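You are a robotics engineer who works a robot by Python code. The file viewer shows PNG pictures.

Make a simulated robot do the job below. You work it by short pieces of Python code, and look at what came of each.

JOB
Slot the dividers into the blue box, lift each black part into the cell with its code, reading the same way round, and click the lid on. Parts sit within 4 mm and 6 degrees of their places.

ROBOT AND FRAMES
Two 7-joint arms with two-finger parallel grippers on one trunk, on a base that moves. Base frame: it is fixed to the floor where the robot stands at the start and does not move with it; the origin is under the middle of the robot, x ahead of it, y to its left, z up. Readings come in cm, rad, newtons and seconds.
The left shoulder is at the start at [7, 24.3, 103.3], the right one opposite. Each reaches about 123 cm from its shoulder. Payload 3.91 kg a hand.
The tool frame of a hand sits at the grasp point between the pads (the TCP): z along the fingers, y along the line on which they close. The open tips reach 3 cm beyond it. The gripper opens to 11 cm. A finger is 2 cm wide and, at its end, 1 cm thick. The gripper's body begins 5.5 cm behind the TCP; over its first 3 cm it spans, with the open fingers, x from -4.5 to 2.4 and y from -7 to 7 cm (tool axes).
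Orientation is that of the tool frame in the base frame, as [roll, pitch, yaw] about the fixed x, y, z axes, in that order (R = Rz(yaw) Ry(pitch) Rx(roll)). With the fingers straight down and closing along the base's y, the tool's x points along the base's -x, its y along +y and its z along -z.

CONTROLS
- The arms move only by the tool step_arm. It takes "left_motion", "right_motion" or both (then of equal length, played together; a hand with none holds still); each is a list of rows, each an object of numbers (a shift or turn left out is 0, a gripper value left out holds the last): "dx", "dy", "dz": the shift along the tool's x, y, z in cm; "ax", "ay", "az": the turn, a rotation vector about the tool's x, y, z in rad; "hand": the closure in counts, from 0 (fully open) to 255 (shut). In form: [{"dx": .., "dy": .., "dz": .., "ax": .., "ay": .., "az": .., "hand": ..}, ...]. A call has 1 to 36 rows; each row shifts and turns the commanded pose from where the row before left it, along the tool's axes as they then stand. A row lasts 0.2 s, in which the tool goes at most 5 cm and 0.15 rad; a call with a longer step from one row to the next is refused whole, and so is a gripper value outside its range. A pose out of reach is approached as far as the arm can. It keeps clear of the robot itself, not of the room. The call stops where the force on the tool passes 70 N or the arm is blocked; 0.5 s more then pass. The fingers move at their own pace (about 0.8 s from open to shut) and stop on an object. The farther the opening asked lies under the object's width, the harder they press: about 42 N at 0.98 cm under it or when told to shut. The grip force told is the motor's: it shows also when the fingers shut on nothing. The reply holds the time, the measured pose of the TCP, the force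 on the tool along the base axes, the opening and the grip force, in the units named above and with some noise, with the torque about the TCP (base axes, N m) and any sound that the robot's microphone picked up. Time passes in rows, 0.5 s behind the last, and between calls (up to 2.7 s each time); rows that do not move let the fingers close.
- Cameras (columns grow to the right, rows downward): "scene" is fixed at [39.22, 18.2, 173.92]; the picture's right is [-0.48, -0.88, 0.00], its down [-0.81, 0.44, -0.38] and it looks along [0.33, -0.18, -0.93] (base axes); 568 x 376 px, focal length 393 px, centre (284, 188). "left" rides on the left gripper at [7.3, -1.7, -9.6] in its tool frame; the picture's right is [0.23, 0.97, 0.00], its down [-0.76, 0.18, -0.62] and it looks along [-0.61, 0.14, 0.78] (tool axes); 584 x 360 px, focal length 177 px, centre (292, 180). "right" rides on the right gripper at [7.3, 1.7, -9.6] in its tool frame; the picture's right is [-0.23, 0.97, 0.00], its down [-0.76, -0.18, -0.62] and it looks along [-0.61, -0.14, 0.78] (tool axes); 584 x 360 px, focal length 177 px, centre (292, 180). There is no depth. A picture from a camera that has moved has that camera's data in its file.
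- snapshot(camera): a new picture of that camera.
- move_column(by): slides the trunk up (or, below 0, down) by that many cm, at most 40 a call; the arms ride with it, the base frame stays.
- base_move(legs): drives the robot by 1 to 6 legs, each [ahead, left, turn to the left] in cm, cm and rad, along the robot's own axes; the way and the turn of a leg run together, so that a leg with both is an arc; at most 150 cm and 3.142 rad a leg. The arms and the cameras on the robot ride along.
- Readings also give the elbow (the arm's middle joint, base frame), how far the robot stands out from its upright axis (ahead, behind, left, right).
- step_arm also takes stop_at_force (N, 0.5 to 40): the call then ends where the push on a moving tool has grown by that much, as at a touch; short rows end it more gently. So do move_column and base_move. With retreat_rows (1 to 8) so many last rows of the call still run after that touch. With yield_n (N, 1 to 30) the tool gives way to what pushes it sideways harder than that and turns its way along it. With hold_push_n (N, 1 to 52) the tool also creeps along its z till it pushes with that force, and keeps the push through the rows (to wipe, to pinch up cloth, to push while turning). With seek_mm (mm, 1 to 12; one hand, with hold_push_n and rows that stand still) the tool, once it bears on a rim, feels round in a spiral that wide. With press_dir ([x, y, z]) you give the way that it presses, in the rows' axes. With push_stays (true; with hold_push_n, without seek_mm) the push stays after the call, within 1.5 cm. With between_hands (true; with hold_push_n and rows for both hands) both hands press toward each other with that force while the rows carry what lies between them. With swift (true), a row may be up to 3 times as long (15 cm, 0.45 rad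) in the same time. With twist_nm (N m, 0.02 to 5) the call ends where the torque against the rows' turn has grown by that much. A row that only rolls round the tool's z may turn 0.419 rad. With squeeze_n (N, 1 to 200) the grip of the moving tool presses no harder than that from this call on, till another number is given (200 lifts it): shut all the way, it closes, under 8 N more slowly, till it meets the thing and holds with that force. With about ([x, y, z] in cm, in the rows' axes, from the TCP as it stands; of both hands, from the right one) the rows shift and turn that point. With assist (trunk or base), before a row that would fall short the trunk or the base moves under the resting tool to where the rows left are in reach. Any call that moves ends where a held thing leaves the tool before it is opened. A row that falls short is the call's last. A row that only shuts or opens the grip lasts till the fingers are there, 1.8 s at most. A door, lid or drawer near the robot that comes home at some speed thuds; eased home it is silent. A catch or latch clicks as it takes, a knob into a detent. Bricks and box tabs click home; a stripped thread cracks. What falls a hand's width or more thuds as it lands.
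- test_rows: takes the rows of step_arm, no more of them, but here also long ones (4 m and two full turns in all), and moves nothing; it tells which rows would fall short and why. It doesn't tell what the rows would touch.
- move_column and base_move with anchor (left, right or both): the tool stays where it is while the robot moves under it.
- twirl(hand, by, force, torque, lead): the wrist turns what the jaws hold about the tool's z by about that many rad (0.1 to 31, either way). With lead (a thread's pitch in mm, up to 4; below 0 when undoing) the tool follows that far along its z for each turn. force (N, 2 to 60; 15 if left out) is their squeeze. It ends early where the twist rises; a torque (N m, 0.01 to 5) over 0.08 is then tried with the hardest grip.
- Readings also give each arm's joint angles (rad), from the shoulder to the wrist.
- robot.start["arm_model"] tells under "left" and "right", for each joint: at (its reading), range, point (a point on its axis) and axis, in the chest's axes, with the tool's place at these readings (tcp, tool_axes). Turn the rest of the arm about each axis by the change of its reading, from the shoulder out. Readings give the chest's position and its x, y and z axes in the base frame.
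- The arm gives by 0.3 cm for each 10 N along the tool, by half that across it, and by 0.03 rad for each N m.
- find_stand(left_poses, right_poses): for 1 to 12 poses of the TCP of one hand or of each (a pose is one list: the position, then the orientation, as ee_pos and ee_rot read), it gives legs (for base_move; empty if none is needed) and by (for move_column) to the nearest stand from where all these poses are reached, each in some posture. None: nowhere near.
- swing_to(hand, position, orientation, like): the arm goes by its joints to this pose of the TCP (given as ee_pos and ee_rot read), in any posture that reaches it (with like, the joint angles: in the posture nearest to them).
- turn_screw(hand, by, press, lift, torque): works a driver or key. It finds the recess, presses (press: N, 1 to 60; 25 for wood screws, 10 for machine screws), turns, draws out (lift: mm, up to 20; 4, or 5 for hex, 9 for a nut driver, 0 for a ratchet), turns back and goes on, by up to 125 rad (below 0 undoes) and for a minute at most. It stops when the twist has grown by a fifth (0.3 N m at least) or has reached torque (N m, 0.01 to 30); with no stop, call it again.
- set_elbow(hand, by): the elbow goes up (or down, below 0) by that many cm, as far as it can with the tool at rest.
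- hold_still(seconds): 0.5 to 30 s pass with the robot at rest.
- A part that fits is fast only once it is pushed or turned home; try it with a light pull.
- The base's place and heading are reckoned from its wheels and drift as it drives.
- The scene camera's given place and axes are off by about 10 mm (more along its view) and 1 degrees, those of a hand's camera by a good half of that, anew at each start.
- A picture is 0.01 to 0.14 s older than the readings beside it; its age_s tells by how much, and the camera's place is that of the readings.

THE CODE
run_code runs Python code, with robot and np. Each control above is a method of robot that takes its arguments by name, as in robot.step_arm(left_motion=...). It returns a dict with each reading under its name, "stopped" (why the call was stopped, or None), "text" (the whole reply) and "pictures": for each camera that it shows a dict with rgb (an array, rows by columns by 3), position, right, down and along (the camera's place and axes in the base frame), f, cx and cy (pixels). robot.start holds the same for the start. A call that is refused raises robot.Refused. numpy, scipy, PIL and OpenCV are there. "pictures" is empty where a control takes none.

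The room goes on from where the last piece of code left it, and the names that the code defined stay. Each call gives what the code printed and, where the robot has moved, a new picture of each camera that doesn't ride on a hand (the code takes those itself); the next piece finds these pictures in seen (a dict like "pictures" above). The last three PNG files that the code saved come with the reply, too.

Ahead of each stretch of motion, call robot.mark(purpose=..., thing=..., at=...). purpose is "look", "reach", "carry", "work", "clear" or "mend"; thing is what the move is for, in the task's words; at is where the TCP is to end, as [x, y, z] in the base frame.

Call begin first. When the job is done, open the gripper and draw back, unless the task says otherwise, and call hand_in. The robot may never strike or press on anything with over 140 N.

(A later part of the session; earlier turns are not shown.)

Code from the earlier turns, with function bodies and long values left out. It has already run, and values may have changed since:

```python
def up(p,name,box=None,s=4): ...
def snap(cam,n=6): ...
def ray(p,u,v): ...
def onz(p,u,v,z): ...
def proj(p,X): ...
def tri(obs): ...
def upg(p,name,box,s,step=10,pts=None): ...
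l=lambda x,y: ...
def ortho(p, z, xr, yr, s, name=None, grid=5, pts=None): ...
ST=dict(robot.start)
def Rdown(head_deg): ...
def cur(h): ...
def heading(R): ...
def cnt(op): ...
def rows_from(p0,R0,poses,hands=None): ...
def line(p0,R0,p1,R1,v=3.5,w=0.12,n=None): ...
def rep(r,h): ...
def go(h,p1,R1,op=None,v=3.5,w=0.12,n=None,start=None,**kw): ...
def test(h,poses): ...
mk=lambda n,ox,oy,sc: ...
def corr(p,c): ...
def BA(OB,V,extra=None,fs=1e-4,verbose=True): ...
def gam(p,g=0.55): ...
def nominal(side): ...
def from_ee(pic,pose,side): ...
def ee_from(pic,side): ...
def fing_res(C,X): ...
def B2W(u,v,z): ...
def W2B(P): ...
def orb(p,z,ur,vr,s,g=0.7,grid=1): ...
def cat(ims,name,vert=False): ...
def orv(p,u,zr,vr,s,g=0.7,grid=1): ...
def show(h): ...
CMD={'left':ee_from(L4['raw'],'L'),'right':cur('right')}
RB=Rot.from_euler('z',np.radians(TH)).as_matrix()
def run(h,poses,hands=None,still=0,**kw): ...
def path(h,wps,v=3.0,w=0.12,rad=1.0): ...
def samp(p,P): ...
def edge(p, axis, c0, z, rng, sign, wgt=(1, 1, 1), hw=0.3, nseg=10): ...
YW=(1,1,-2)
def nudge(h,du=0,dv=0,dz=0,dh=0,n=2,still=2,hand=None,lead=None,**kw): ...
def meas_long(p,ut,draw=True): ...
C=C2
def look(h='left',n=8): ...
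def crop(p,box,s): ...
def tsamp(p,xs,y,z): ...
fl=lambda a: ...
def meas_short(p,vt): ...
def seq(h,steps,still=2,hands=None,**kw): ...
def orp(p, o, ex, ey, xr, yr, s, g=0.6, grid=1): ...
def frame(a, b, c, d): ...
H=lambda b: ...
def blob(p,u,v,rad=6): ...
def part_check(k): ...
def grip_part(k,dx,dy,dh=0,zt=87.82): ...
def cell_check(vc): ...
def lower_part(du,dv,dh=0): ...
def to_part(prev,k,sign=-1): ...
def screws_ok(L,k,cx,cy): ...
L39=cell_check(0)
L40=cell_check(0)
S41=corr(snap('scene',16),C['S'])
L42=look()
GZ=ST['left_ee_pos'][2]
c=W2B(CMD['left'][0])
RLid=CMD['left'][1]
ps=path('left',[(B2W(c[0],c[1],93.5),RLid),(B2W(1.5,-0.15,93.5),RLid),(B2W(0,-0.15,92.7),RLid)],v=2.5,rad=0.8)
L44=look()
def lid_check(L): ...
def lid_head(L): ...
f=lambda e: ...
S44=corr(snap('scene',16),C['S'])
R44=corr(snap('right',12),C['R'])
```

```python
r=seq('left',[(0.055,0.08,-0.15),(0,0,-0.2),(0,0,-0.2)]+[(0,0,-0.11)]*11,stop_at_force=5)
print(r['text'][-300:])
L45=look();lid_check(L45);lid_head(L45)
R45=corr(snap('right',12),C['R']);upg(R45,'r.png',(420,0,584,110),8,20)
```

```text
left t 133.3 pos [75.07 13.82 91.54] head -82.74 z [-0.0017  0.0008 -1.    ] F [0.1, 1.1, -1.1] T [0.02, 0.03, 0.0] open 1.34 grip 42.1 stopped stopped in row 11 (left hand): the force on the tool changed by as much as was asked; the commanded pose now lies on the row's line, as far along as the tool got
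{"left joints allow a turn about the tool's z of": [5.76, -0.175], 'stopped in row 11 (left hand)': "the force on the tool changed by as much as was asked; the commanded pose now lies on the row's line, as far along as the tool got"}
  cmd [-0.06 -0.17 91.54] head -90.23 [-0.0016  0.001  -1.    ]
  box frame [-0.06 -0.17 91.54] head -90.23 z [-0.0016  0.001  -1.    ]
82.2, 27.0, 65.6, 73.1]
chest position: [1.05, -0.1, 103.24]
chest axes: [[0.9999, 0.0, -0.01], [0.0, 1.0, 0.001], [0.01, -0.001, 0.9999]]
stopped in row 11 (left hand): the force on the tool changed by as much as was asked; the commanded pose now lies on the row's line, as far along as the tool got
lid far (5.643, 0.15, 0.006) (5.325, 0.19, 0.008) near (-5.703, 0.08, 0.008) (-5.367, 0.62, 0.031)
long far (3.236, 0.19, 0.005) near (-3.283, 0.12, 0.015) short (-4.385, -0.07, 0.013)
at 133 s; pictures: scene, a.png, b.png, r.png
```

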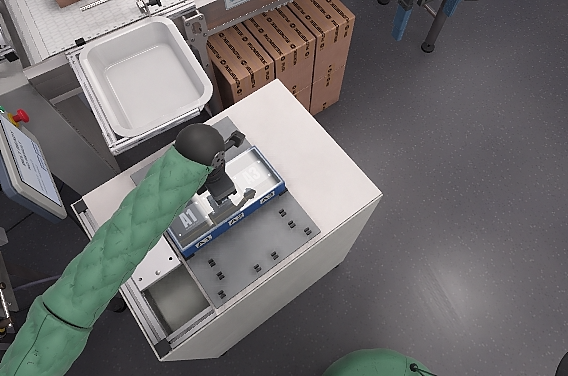

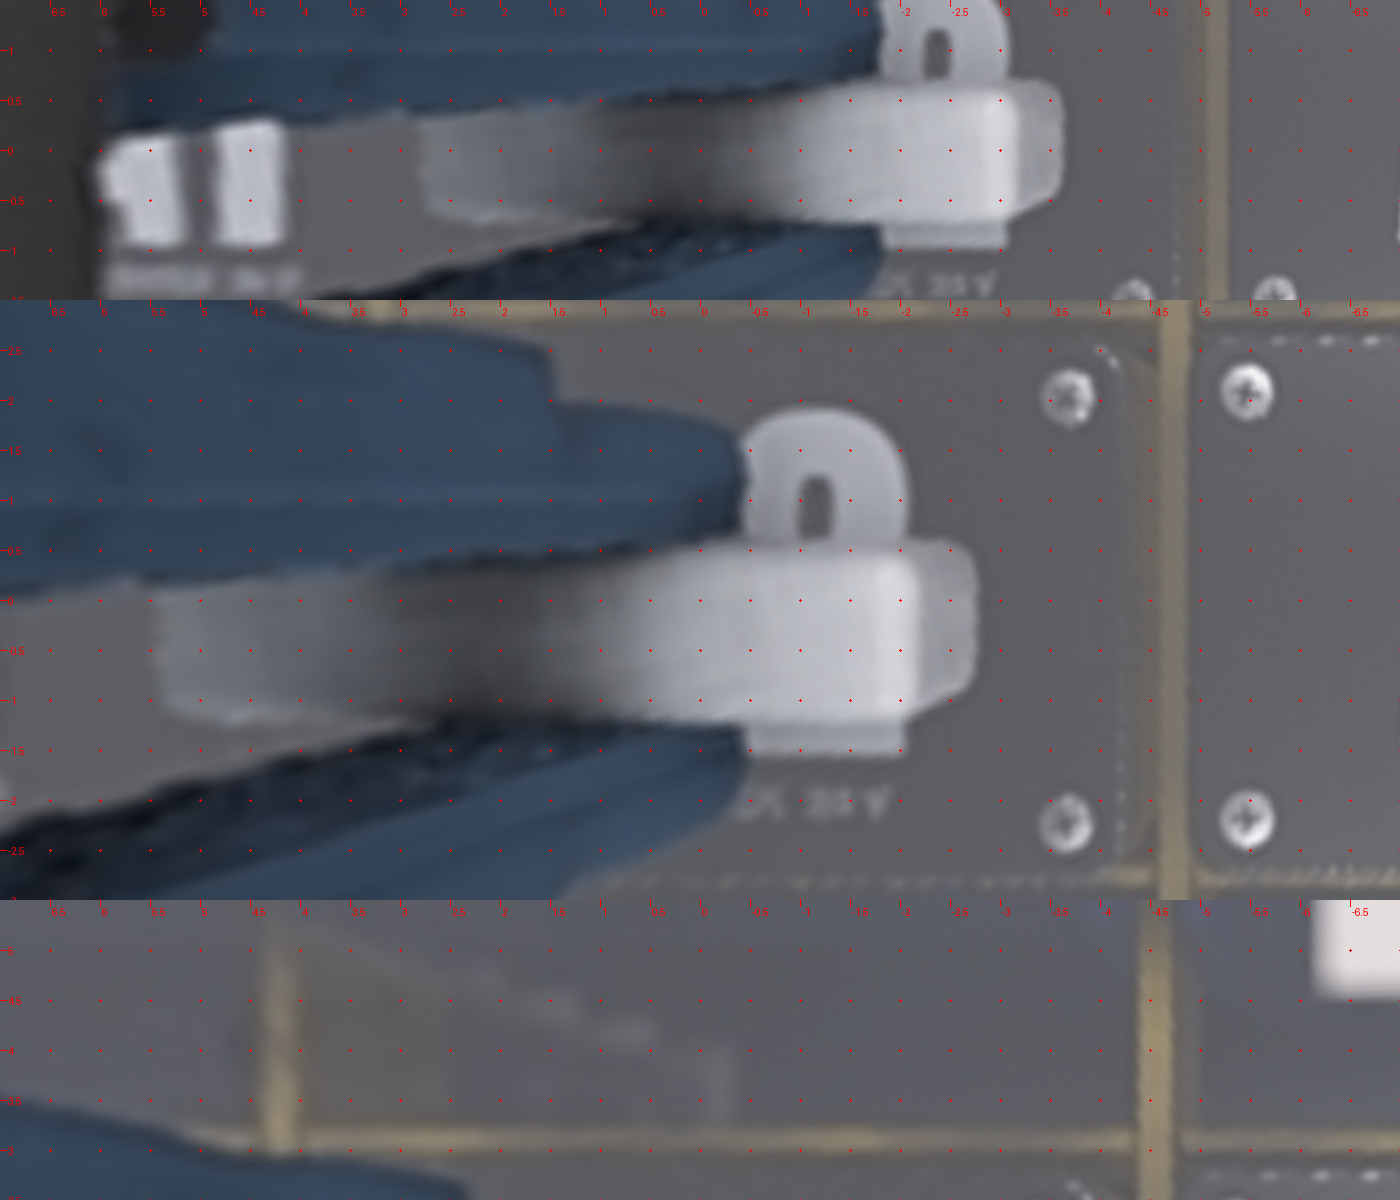

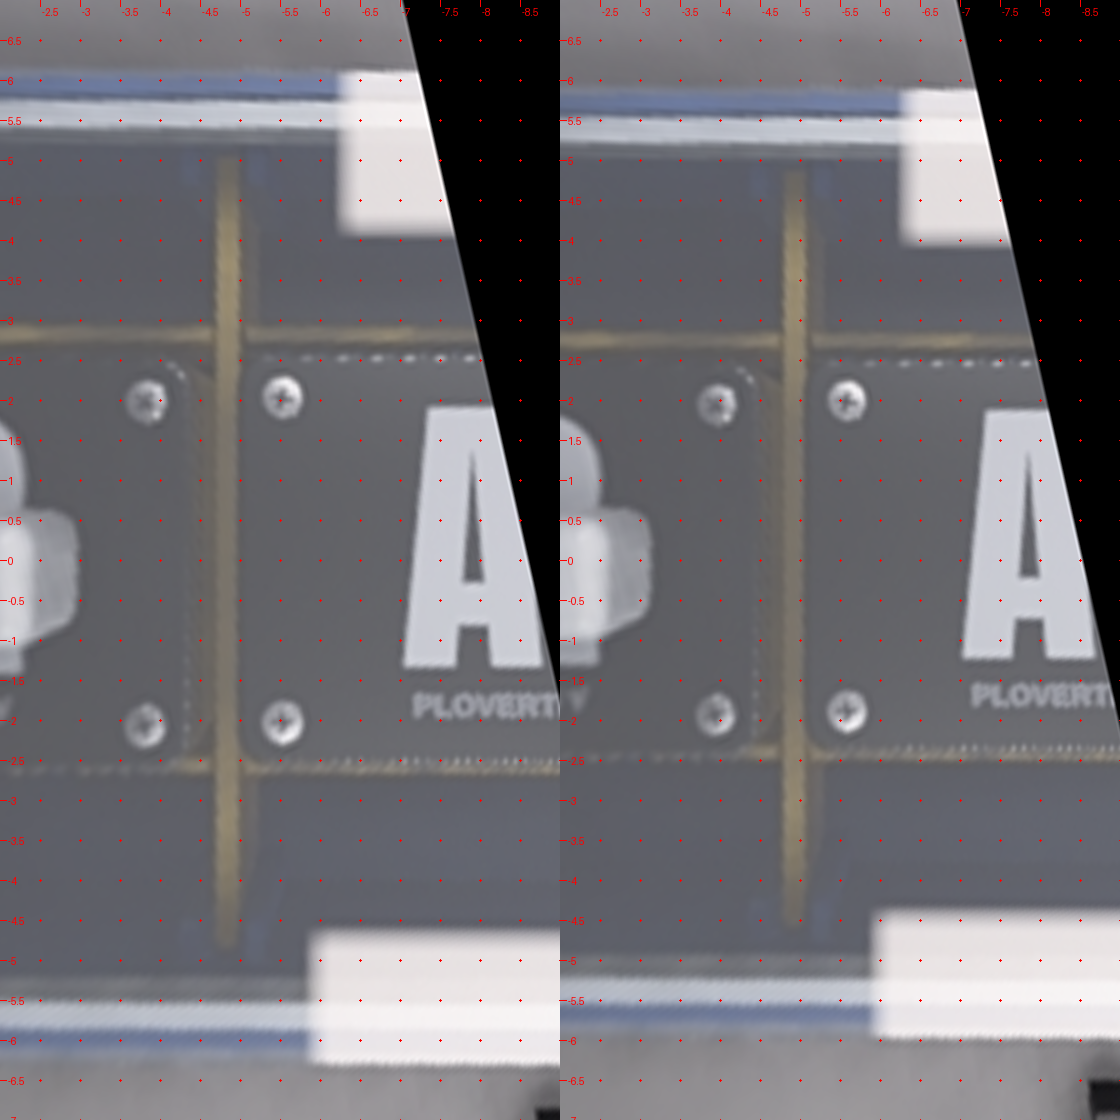

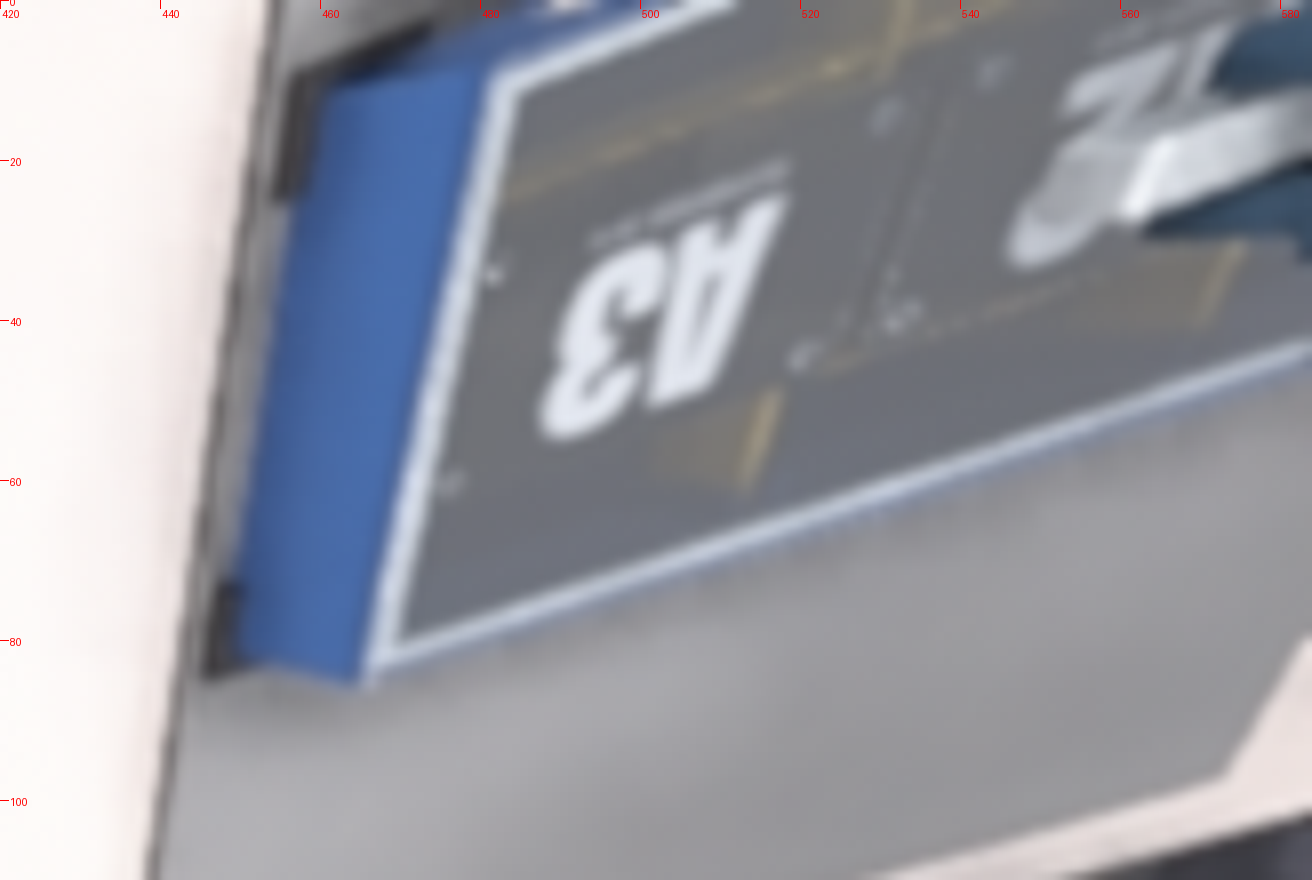

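```python
robot.mark(purpose='work',thing='lid',at=fl(B2W(-0.06,-0.17,91.3)))
r=seq('left',[(0,0,0)]*8,still=0,hold_push_n=30)
print(r['text'])
L46=look();lid_check(L46);lid_head(L46)
```

```text
left t 135.3 pos [75.12 13.95 91.53] head -82.68 z [ 0.0016  0.0002 -1.    ] F [1.1, 0.7, 27.5] T [0.56, 0.08, -0.07] open 1.34 grip 41.9 stopped None
{'left_mean force': [0.14, 1.54, 23.86], 'right_mean force': [0.01, -0.01, -0.02], "left joints allow a turn about the tool's z of": [5.76, -0.175], 'heard': 'snap'}
  cmd [ 0.01 -0.05 91.53] head -90.18 [ 0.0016 -0.     -1.    ]
  box frame [ 0.01 -0.05 91.53] head -90.18 z [ 0.0016 -0.     -1.    ]
clock: 135.3
left_ee_pos: [75.12, 13.95, 91.53]
left_ee_rot: [-3.14, 0.0, -1.443]
left_contact_force: [1.1, 0.7, 27.5]
left_mean force: [0.14, 1.54, 23.86]
left_torque: [0.56, 0.08, -0.07]
left_opening: 1.34
left_grasp_force: 41.9
left_joint angles: [1.618, 0.726, -1.485, 1.854, 1.632, -1.669, 2.829]
left_elbow: [49.83, 57.45, 105.71]
right_ee_pos: [75.83, -33.57, 118.16]
right_ee_rot: [-3.141, -0.001, -3.141]
right_contact_force: [-0.6, -0.8, 0.1]
right_mean force: [0.01, -0.01, -0.02]
right_torque: [-0.04, 0.03, 0.0]
right_opening: 11.01
right_grasp_force: 0.0
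right_joint angles: [2.087, 0.897, -1.635, 1.637, -1.223, 1.88, -2.358]
right_elbow: [39.14, -64.34, 121.31]
left joints allow a turn about the tool's z of: [5.76, -0.175]
trunk travel left (down, up): [-47.9, 46.1]
robot x, y, heading: [0.05, -0.31, 0.002]
stands out: [82.2, 27.0, 65.5, 73.0]
chest position: [0.85, -0.03, 103.31]
chest axes: [[1.0, -0.0001, -0.0076], [0.0001, 1.0, 0.0013], [0.0076, -0.0013, 1.0]]
heard: snap
lid far (5.719, 0.06, 0.008) (5.398, 0.08, 0.006) near (-5.631, 0.08, 0.007) (-5.337, -0.88, 0.063)
long far (3.307, 0.13, 0.008) near (-3.275, -0.08, 0.014) short (-4.268, -0.01, 0.006)
at 135 s; pictures: scene, a.png, b.png
```

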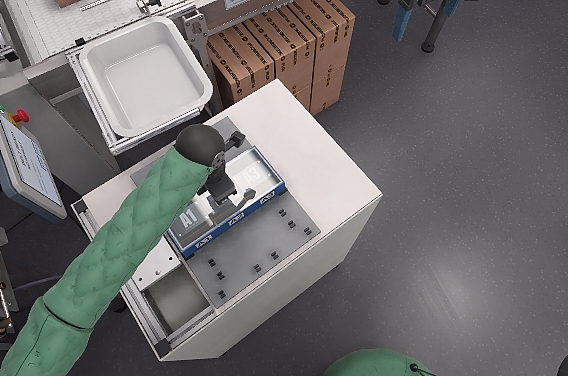

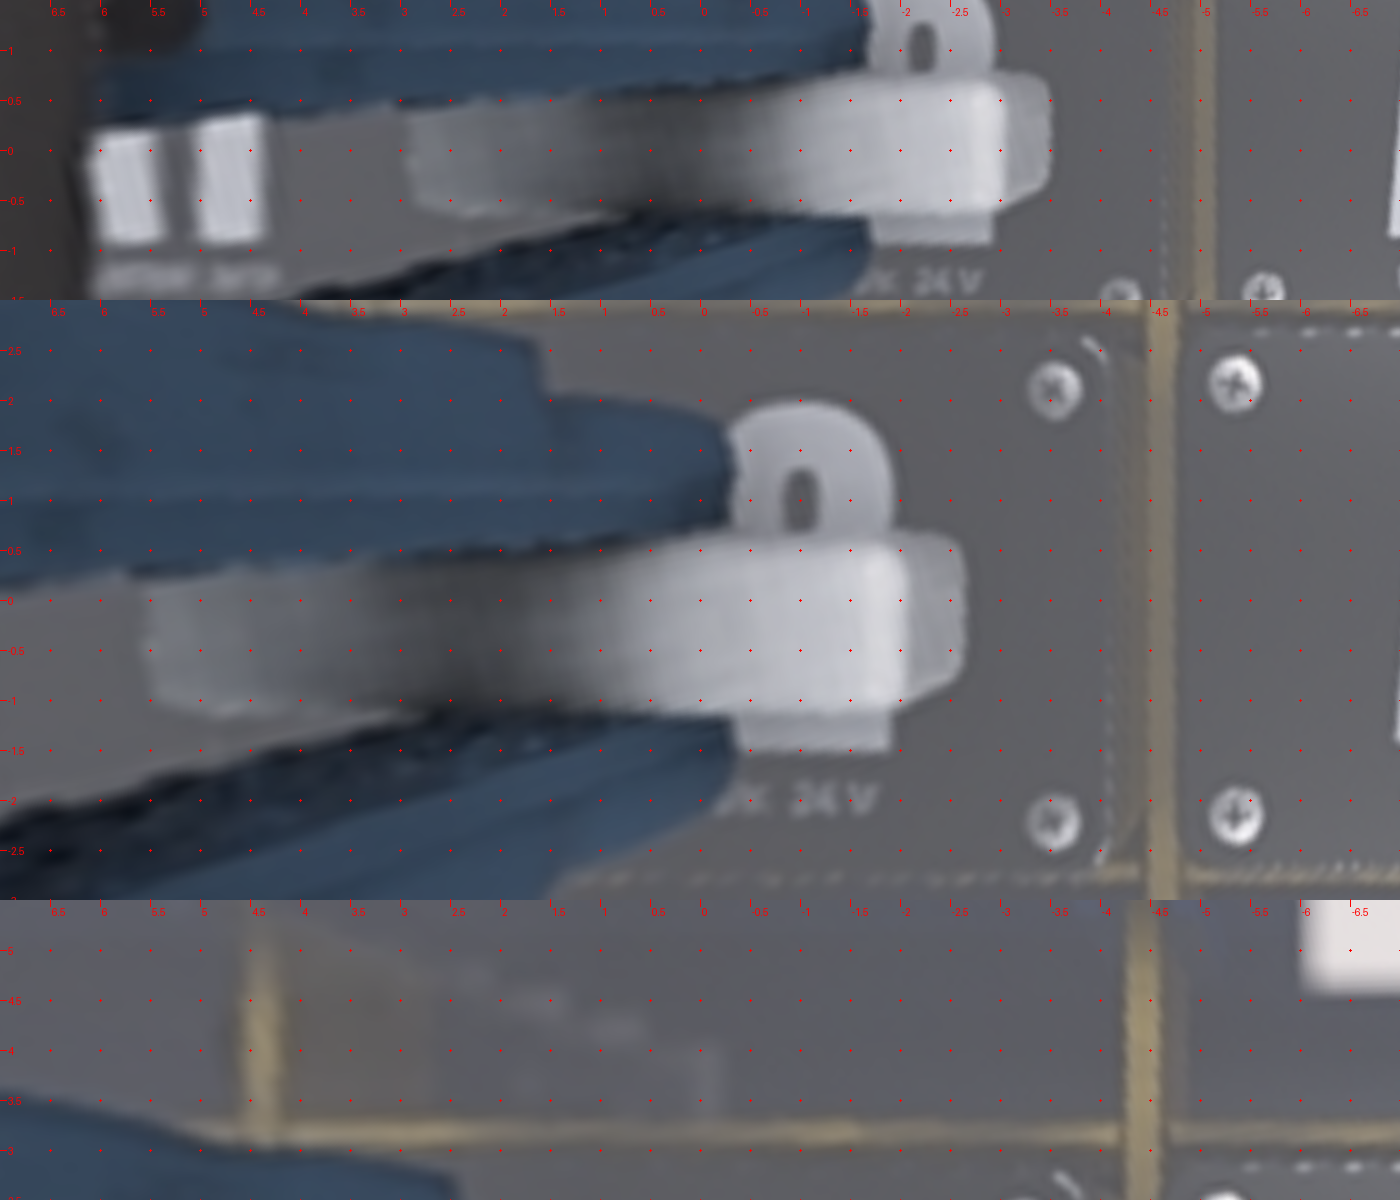

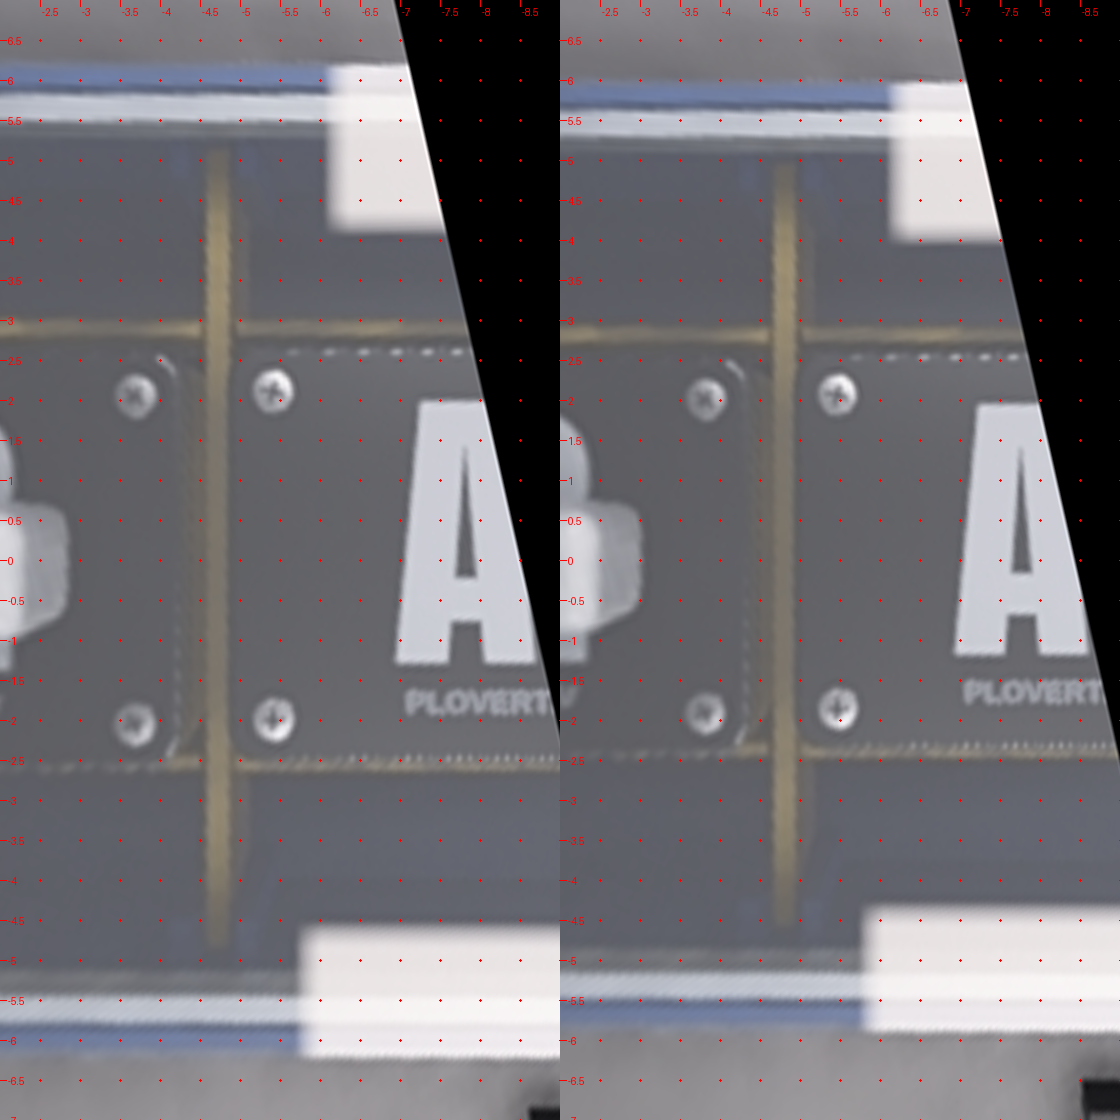

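```python
r=seq('left',[(0,0,0.1)],still=3)
for i in range(4):
    F=r['left_mean force'][2]
    if F<-3.5 or ST['left_ee_pos'][2]>91.85: break
    d=float(np.clip((F+5)*0.033,0.08,0.7))
    r=seq('left',[(0,0,d/2)]*2,still=4)
L47=look();lid_check(L47)
R47=corr(snap('right',12),C['R']);upg(R47,'r.png',(420,0,584,110),8,20)
```

```text
left t 136.2 pos [75.11 13.95 91.53] head -82.68 z [ 0.0016  0.0002 -1.    ] F [0.7, 2.5, 23.2] T [0.32, 0.12, 0.1] open 1.34 grip 42.1 stopped None
{'left_mean force': [1.49, 0.86, 24.15], 'right_mean force': [-0.02, -0.19, -0.27], "left joints allow a turn about the tool's z of": [5.76, -0.175]}
  cmd [ 0.01 -0.05 91.63] head -90.18 [ 0.0016 -0.     -1.    ]
  box frame [-0.   -0.05 91.53] head -90.18 z [ 0.0016 -0.     -1.    ]
left t 137.5 pos [75.12 13.94 91.53] head -82.68 z [ 0.0016  0.0002 -1.    ] F [-1.9, 2.8, 11.3] T [-0.63, -0.05, 0.0] open 1.34 grip 41.9 stopped None
{'left_mean force': [-2.34, 1.78, 10.91], 'right_mean force': [-0.19, 0.08, 0.15], "left joints allow a turn about the tool's z of": [5.76, -0.175]}
  cmd [ 0.01 -0.05 92.33] head -90.18 [ 0.0016 -0.     -1.    ]
  box frame [ 0.01 -0.06 91.53] head -90.18 z [ 0.0016 -0.     -1.    ]
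left t 138.8 pos [75.15 13.92 91.54] head -82.68 z [ 0.0016  0.0002 -1.    ] F [-0.5, 2.1, -0.8] T [-0.31, -0.1, 0.09] open 1.34 grip 42.2 stopped None
{'left_mean force': [-0.72, 1.23, 0.01], 'right_mean force': [-0.22, -0.17, 0.07], "left joints allow a turn about the tool's z of": [5.76, -0.175]}
  cmd [ 0.01 -0.05 92.86] head -90.18 [ 0.0016 -0.     -1.    ]
  box frame [ 0.03 -0.09 91.54] head -90.18 z [ 0.0016 -0.     -1.    ]
left t 140.1 pos [75.1  13.93 91.54] head -82.68 z [-0.0006 -0.0001 -1.    ] F [0.6, -1.1, -5.7] T [0.0, -0.04, -0.07] open 1.34 grip 42.1 stopped None
{'left_mean force': [0.42, -0.03, -5.17], 'right_mean force': [-0.24, -0.18, 0.01], "left joints allow a turn about the tool's z of": [5.76, -0.175]}
  cmd [ 0.01 -0.05 93.02] head -90.18 [ 0.0016 -0.     -1.    ]
  box frame [-0.02 -0.07 91.54] head -90.18 z [-0.0006  0.     -1.    ]
at 140 s; pictures: scene, a.png, b.png, r.png
```

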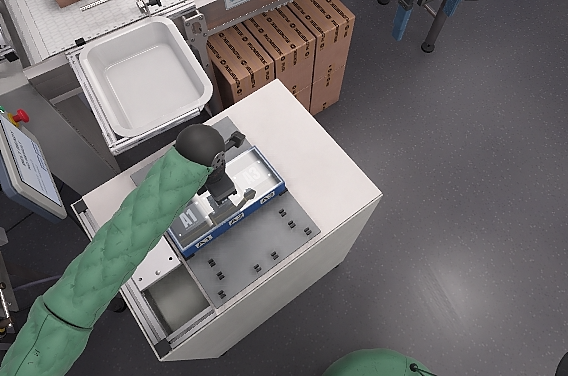

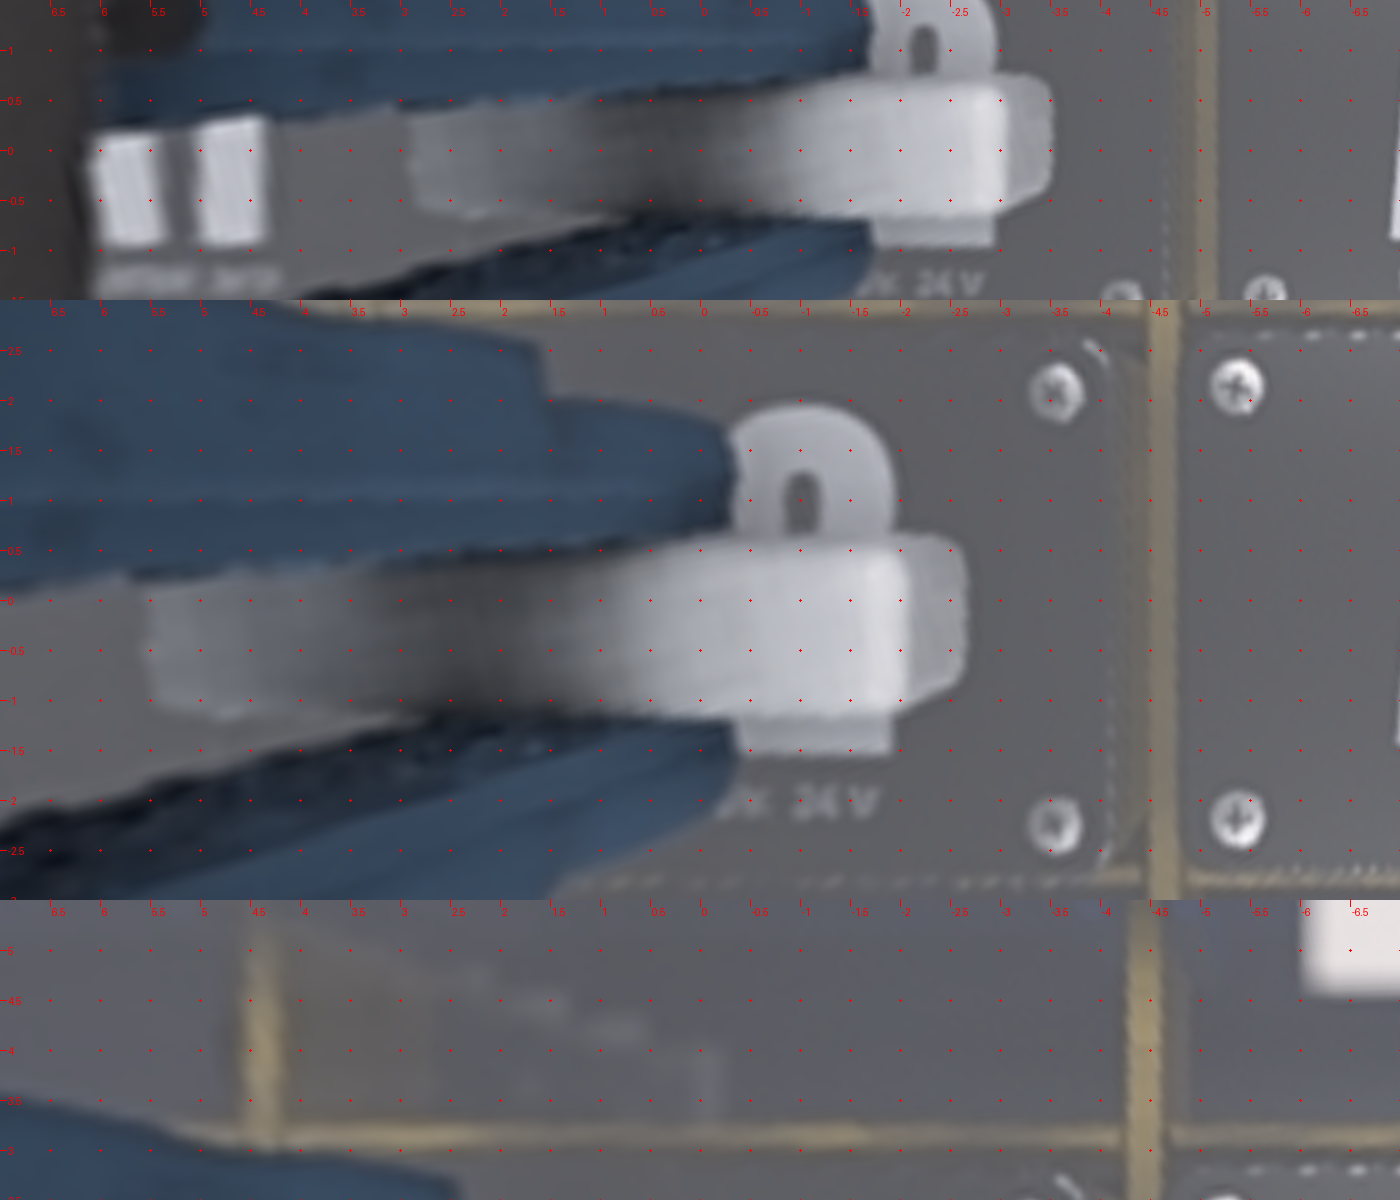

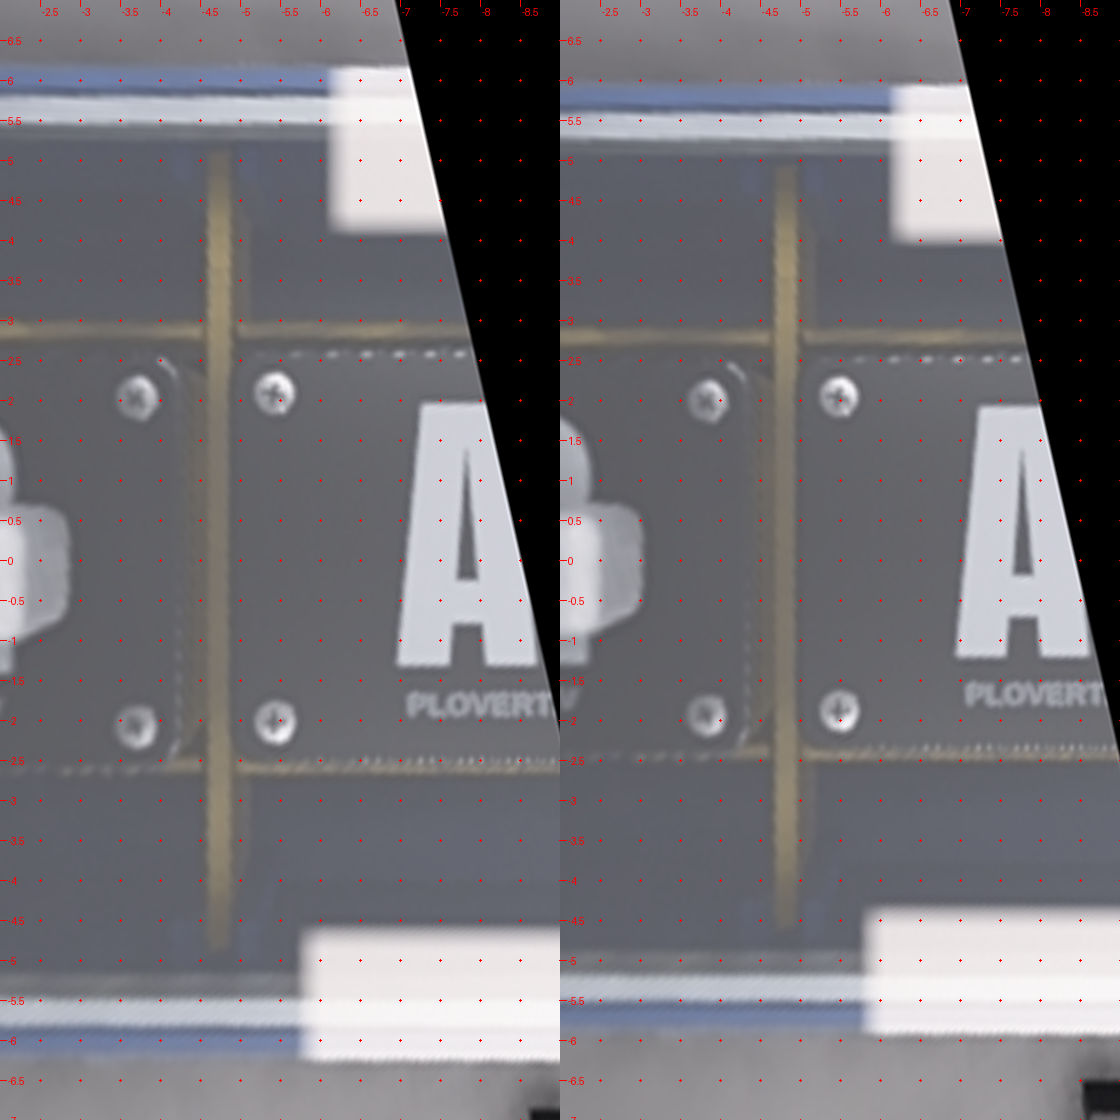

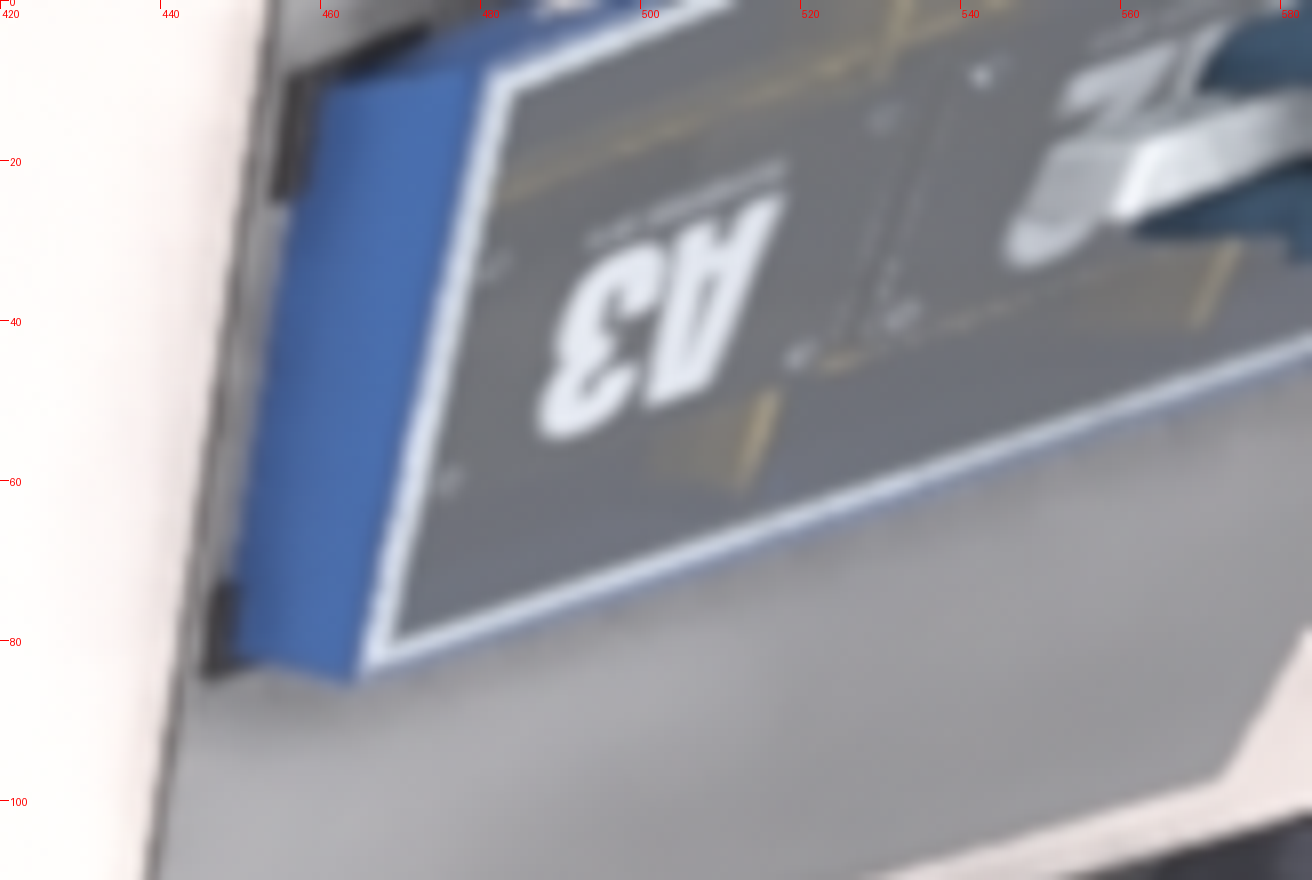

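```python
robot.mark(purpose='clear',thing='lid',at=fl(B2W(2,16,105)))
r=seq('left',[(0,0,-0.14),(0,0,0),(0,0,0)],hands=[None,0,0],still=0)
CMD['left']=cur('left');c=W2B(CMD['left'][0]);R_=CMD['left'][1]
r=run('left',path('left',[(B2W(c[0],c[1],97),R_),(B2W(2,16,105),R_)],v=3.2,rad=1.2),still=1)
L48=look();upg(gam(L48,.9),'l.png',(0,0,584,240),2.6,20)
S48=corr(snap('scene',16),C['S']);cat([orb(S48,87.05,(-8,8),(-15.5,15.5),42,g=2.0),orb(S41,87.05,(-8,8),(-15.5,15.5),42,g=1)],'b.png',True)
upg(S48,'s.png',(120,90,340,310),5)
```

```text
left t 141.4 pos [75.09 13.97 91.55] head -82.68 z [-0.0008  0.0019 -1.    ] F [1.2, 0.0, 0.4] T [0.03, -0.02, -0.01] open 11.01 grip 0.0 stopped None
{'left_mean force': [-0.28, -0.16, 0.13], 'right_mean force': [-0.41, 0.02, -0.25], "left joints allow a turn about the tool's z of": [5.76, -0.175]}
  cmd [ 0.01 -0.05 92.88] head -90.18 [ 0.0016 -0.     -1.    ]
  box frame [-0.02 -0.03 91.55] head -90.18 z [-0.0006  0.002  -1.    ]
left t 144.2 pos [ 74.93  30.21 104.84] head -82.68 z [-0.0006 -0.0001 -1.    ] F [0.1, 0.3, 0.0] T [0.01, -0.02, -0.02] open 11.01 grip 0.0 stopped None
{"left joints allow a turn about the tool's z of": [5.585, -0.349]}
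  cmd [  2.  16. 105.] head -90.18 [-0.0006  0.002  -1.    ]
  box frame [  1.94  16.09 104.84] head -90.18 z [-0.0006  0.     -1.    ]
at 144 s; pictures: scene, l.png, b.png, s.png
```

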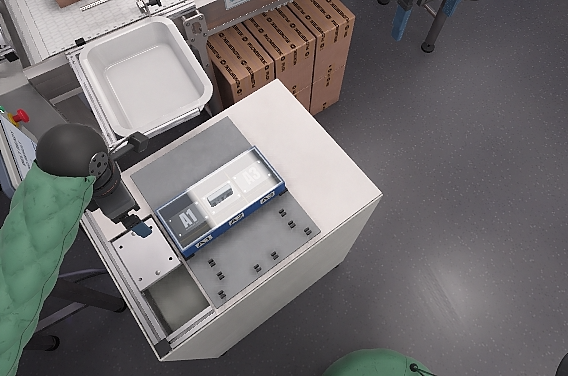

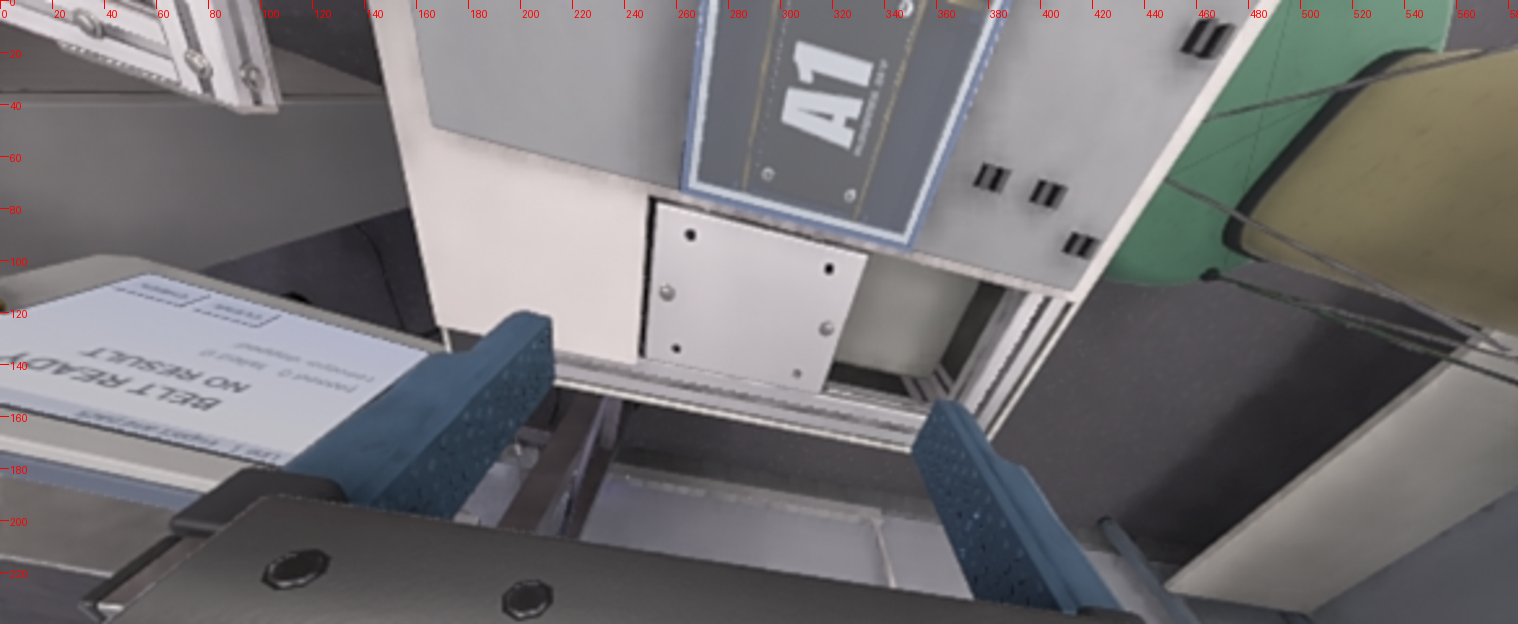

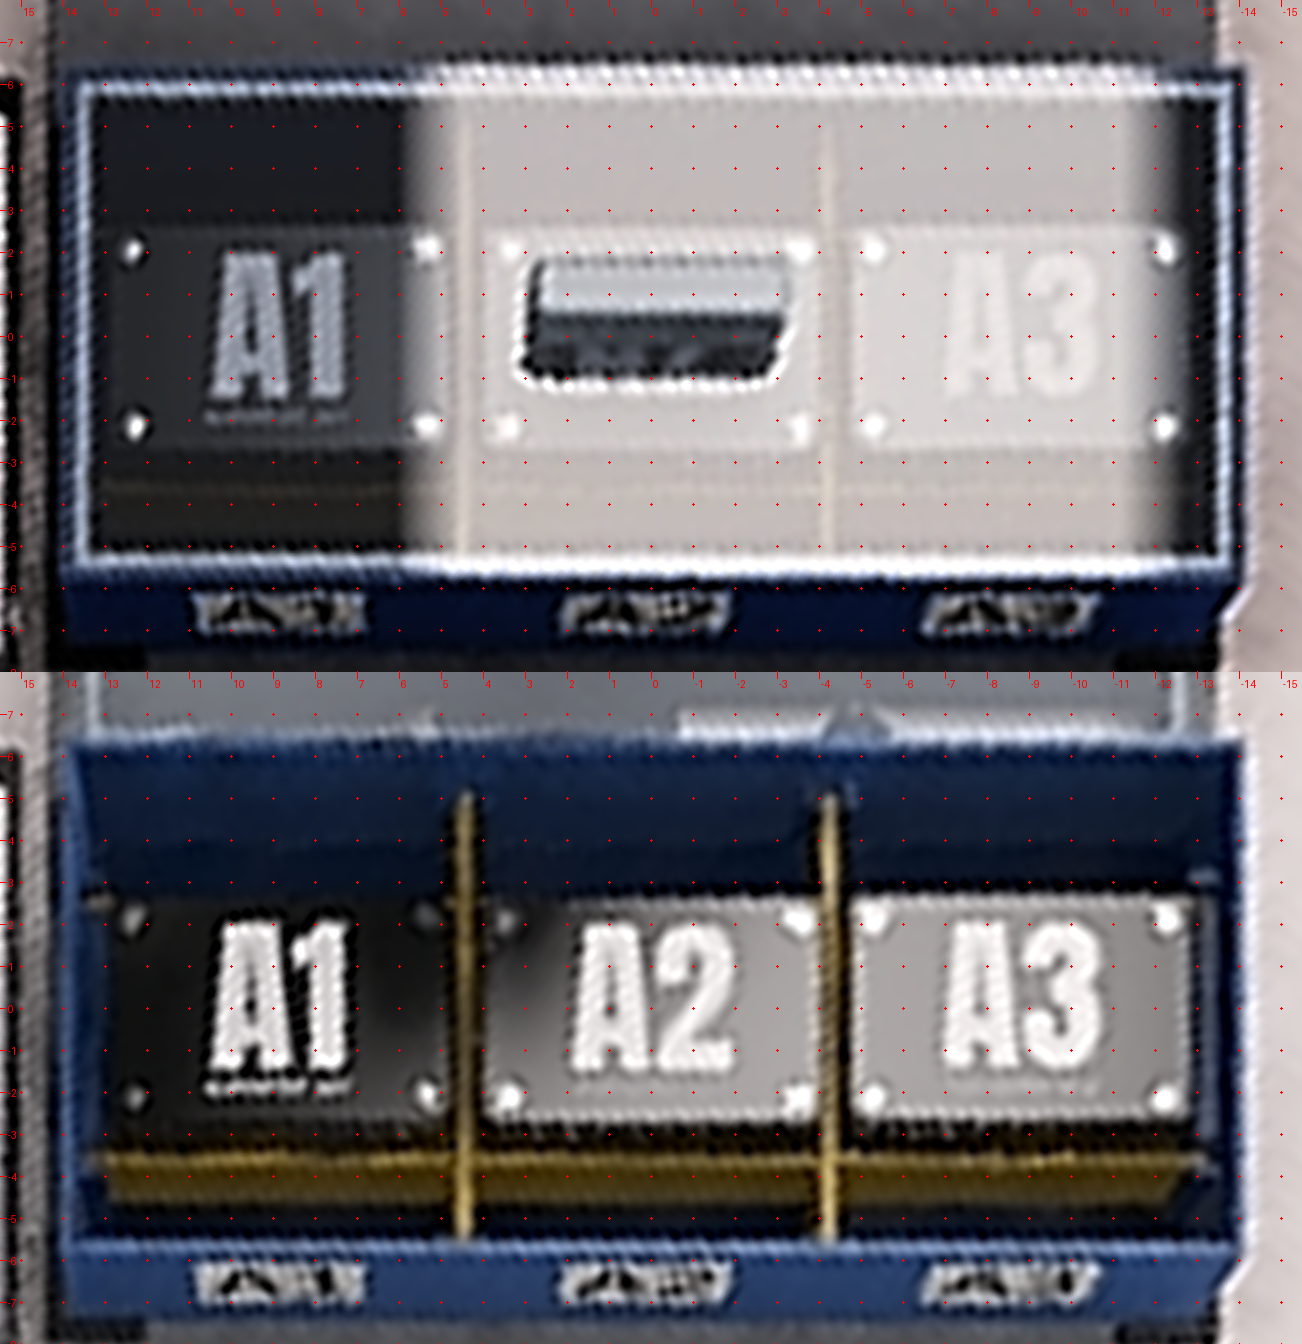

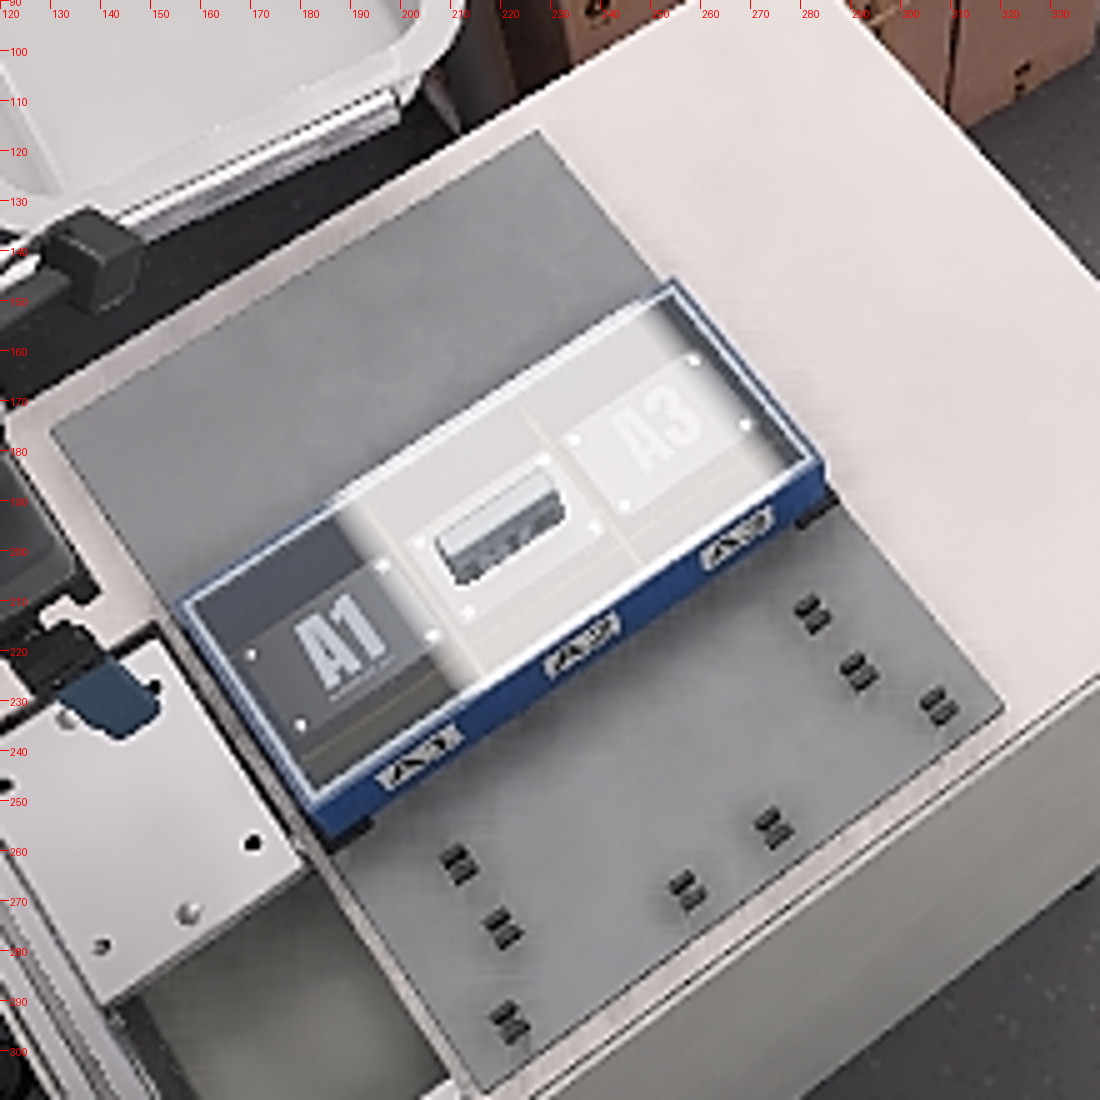

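Request:
hand_in()

```text
Handed in.
```

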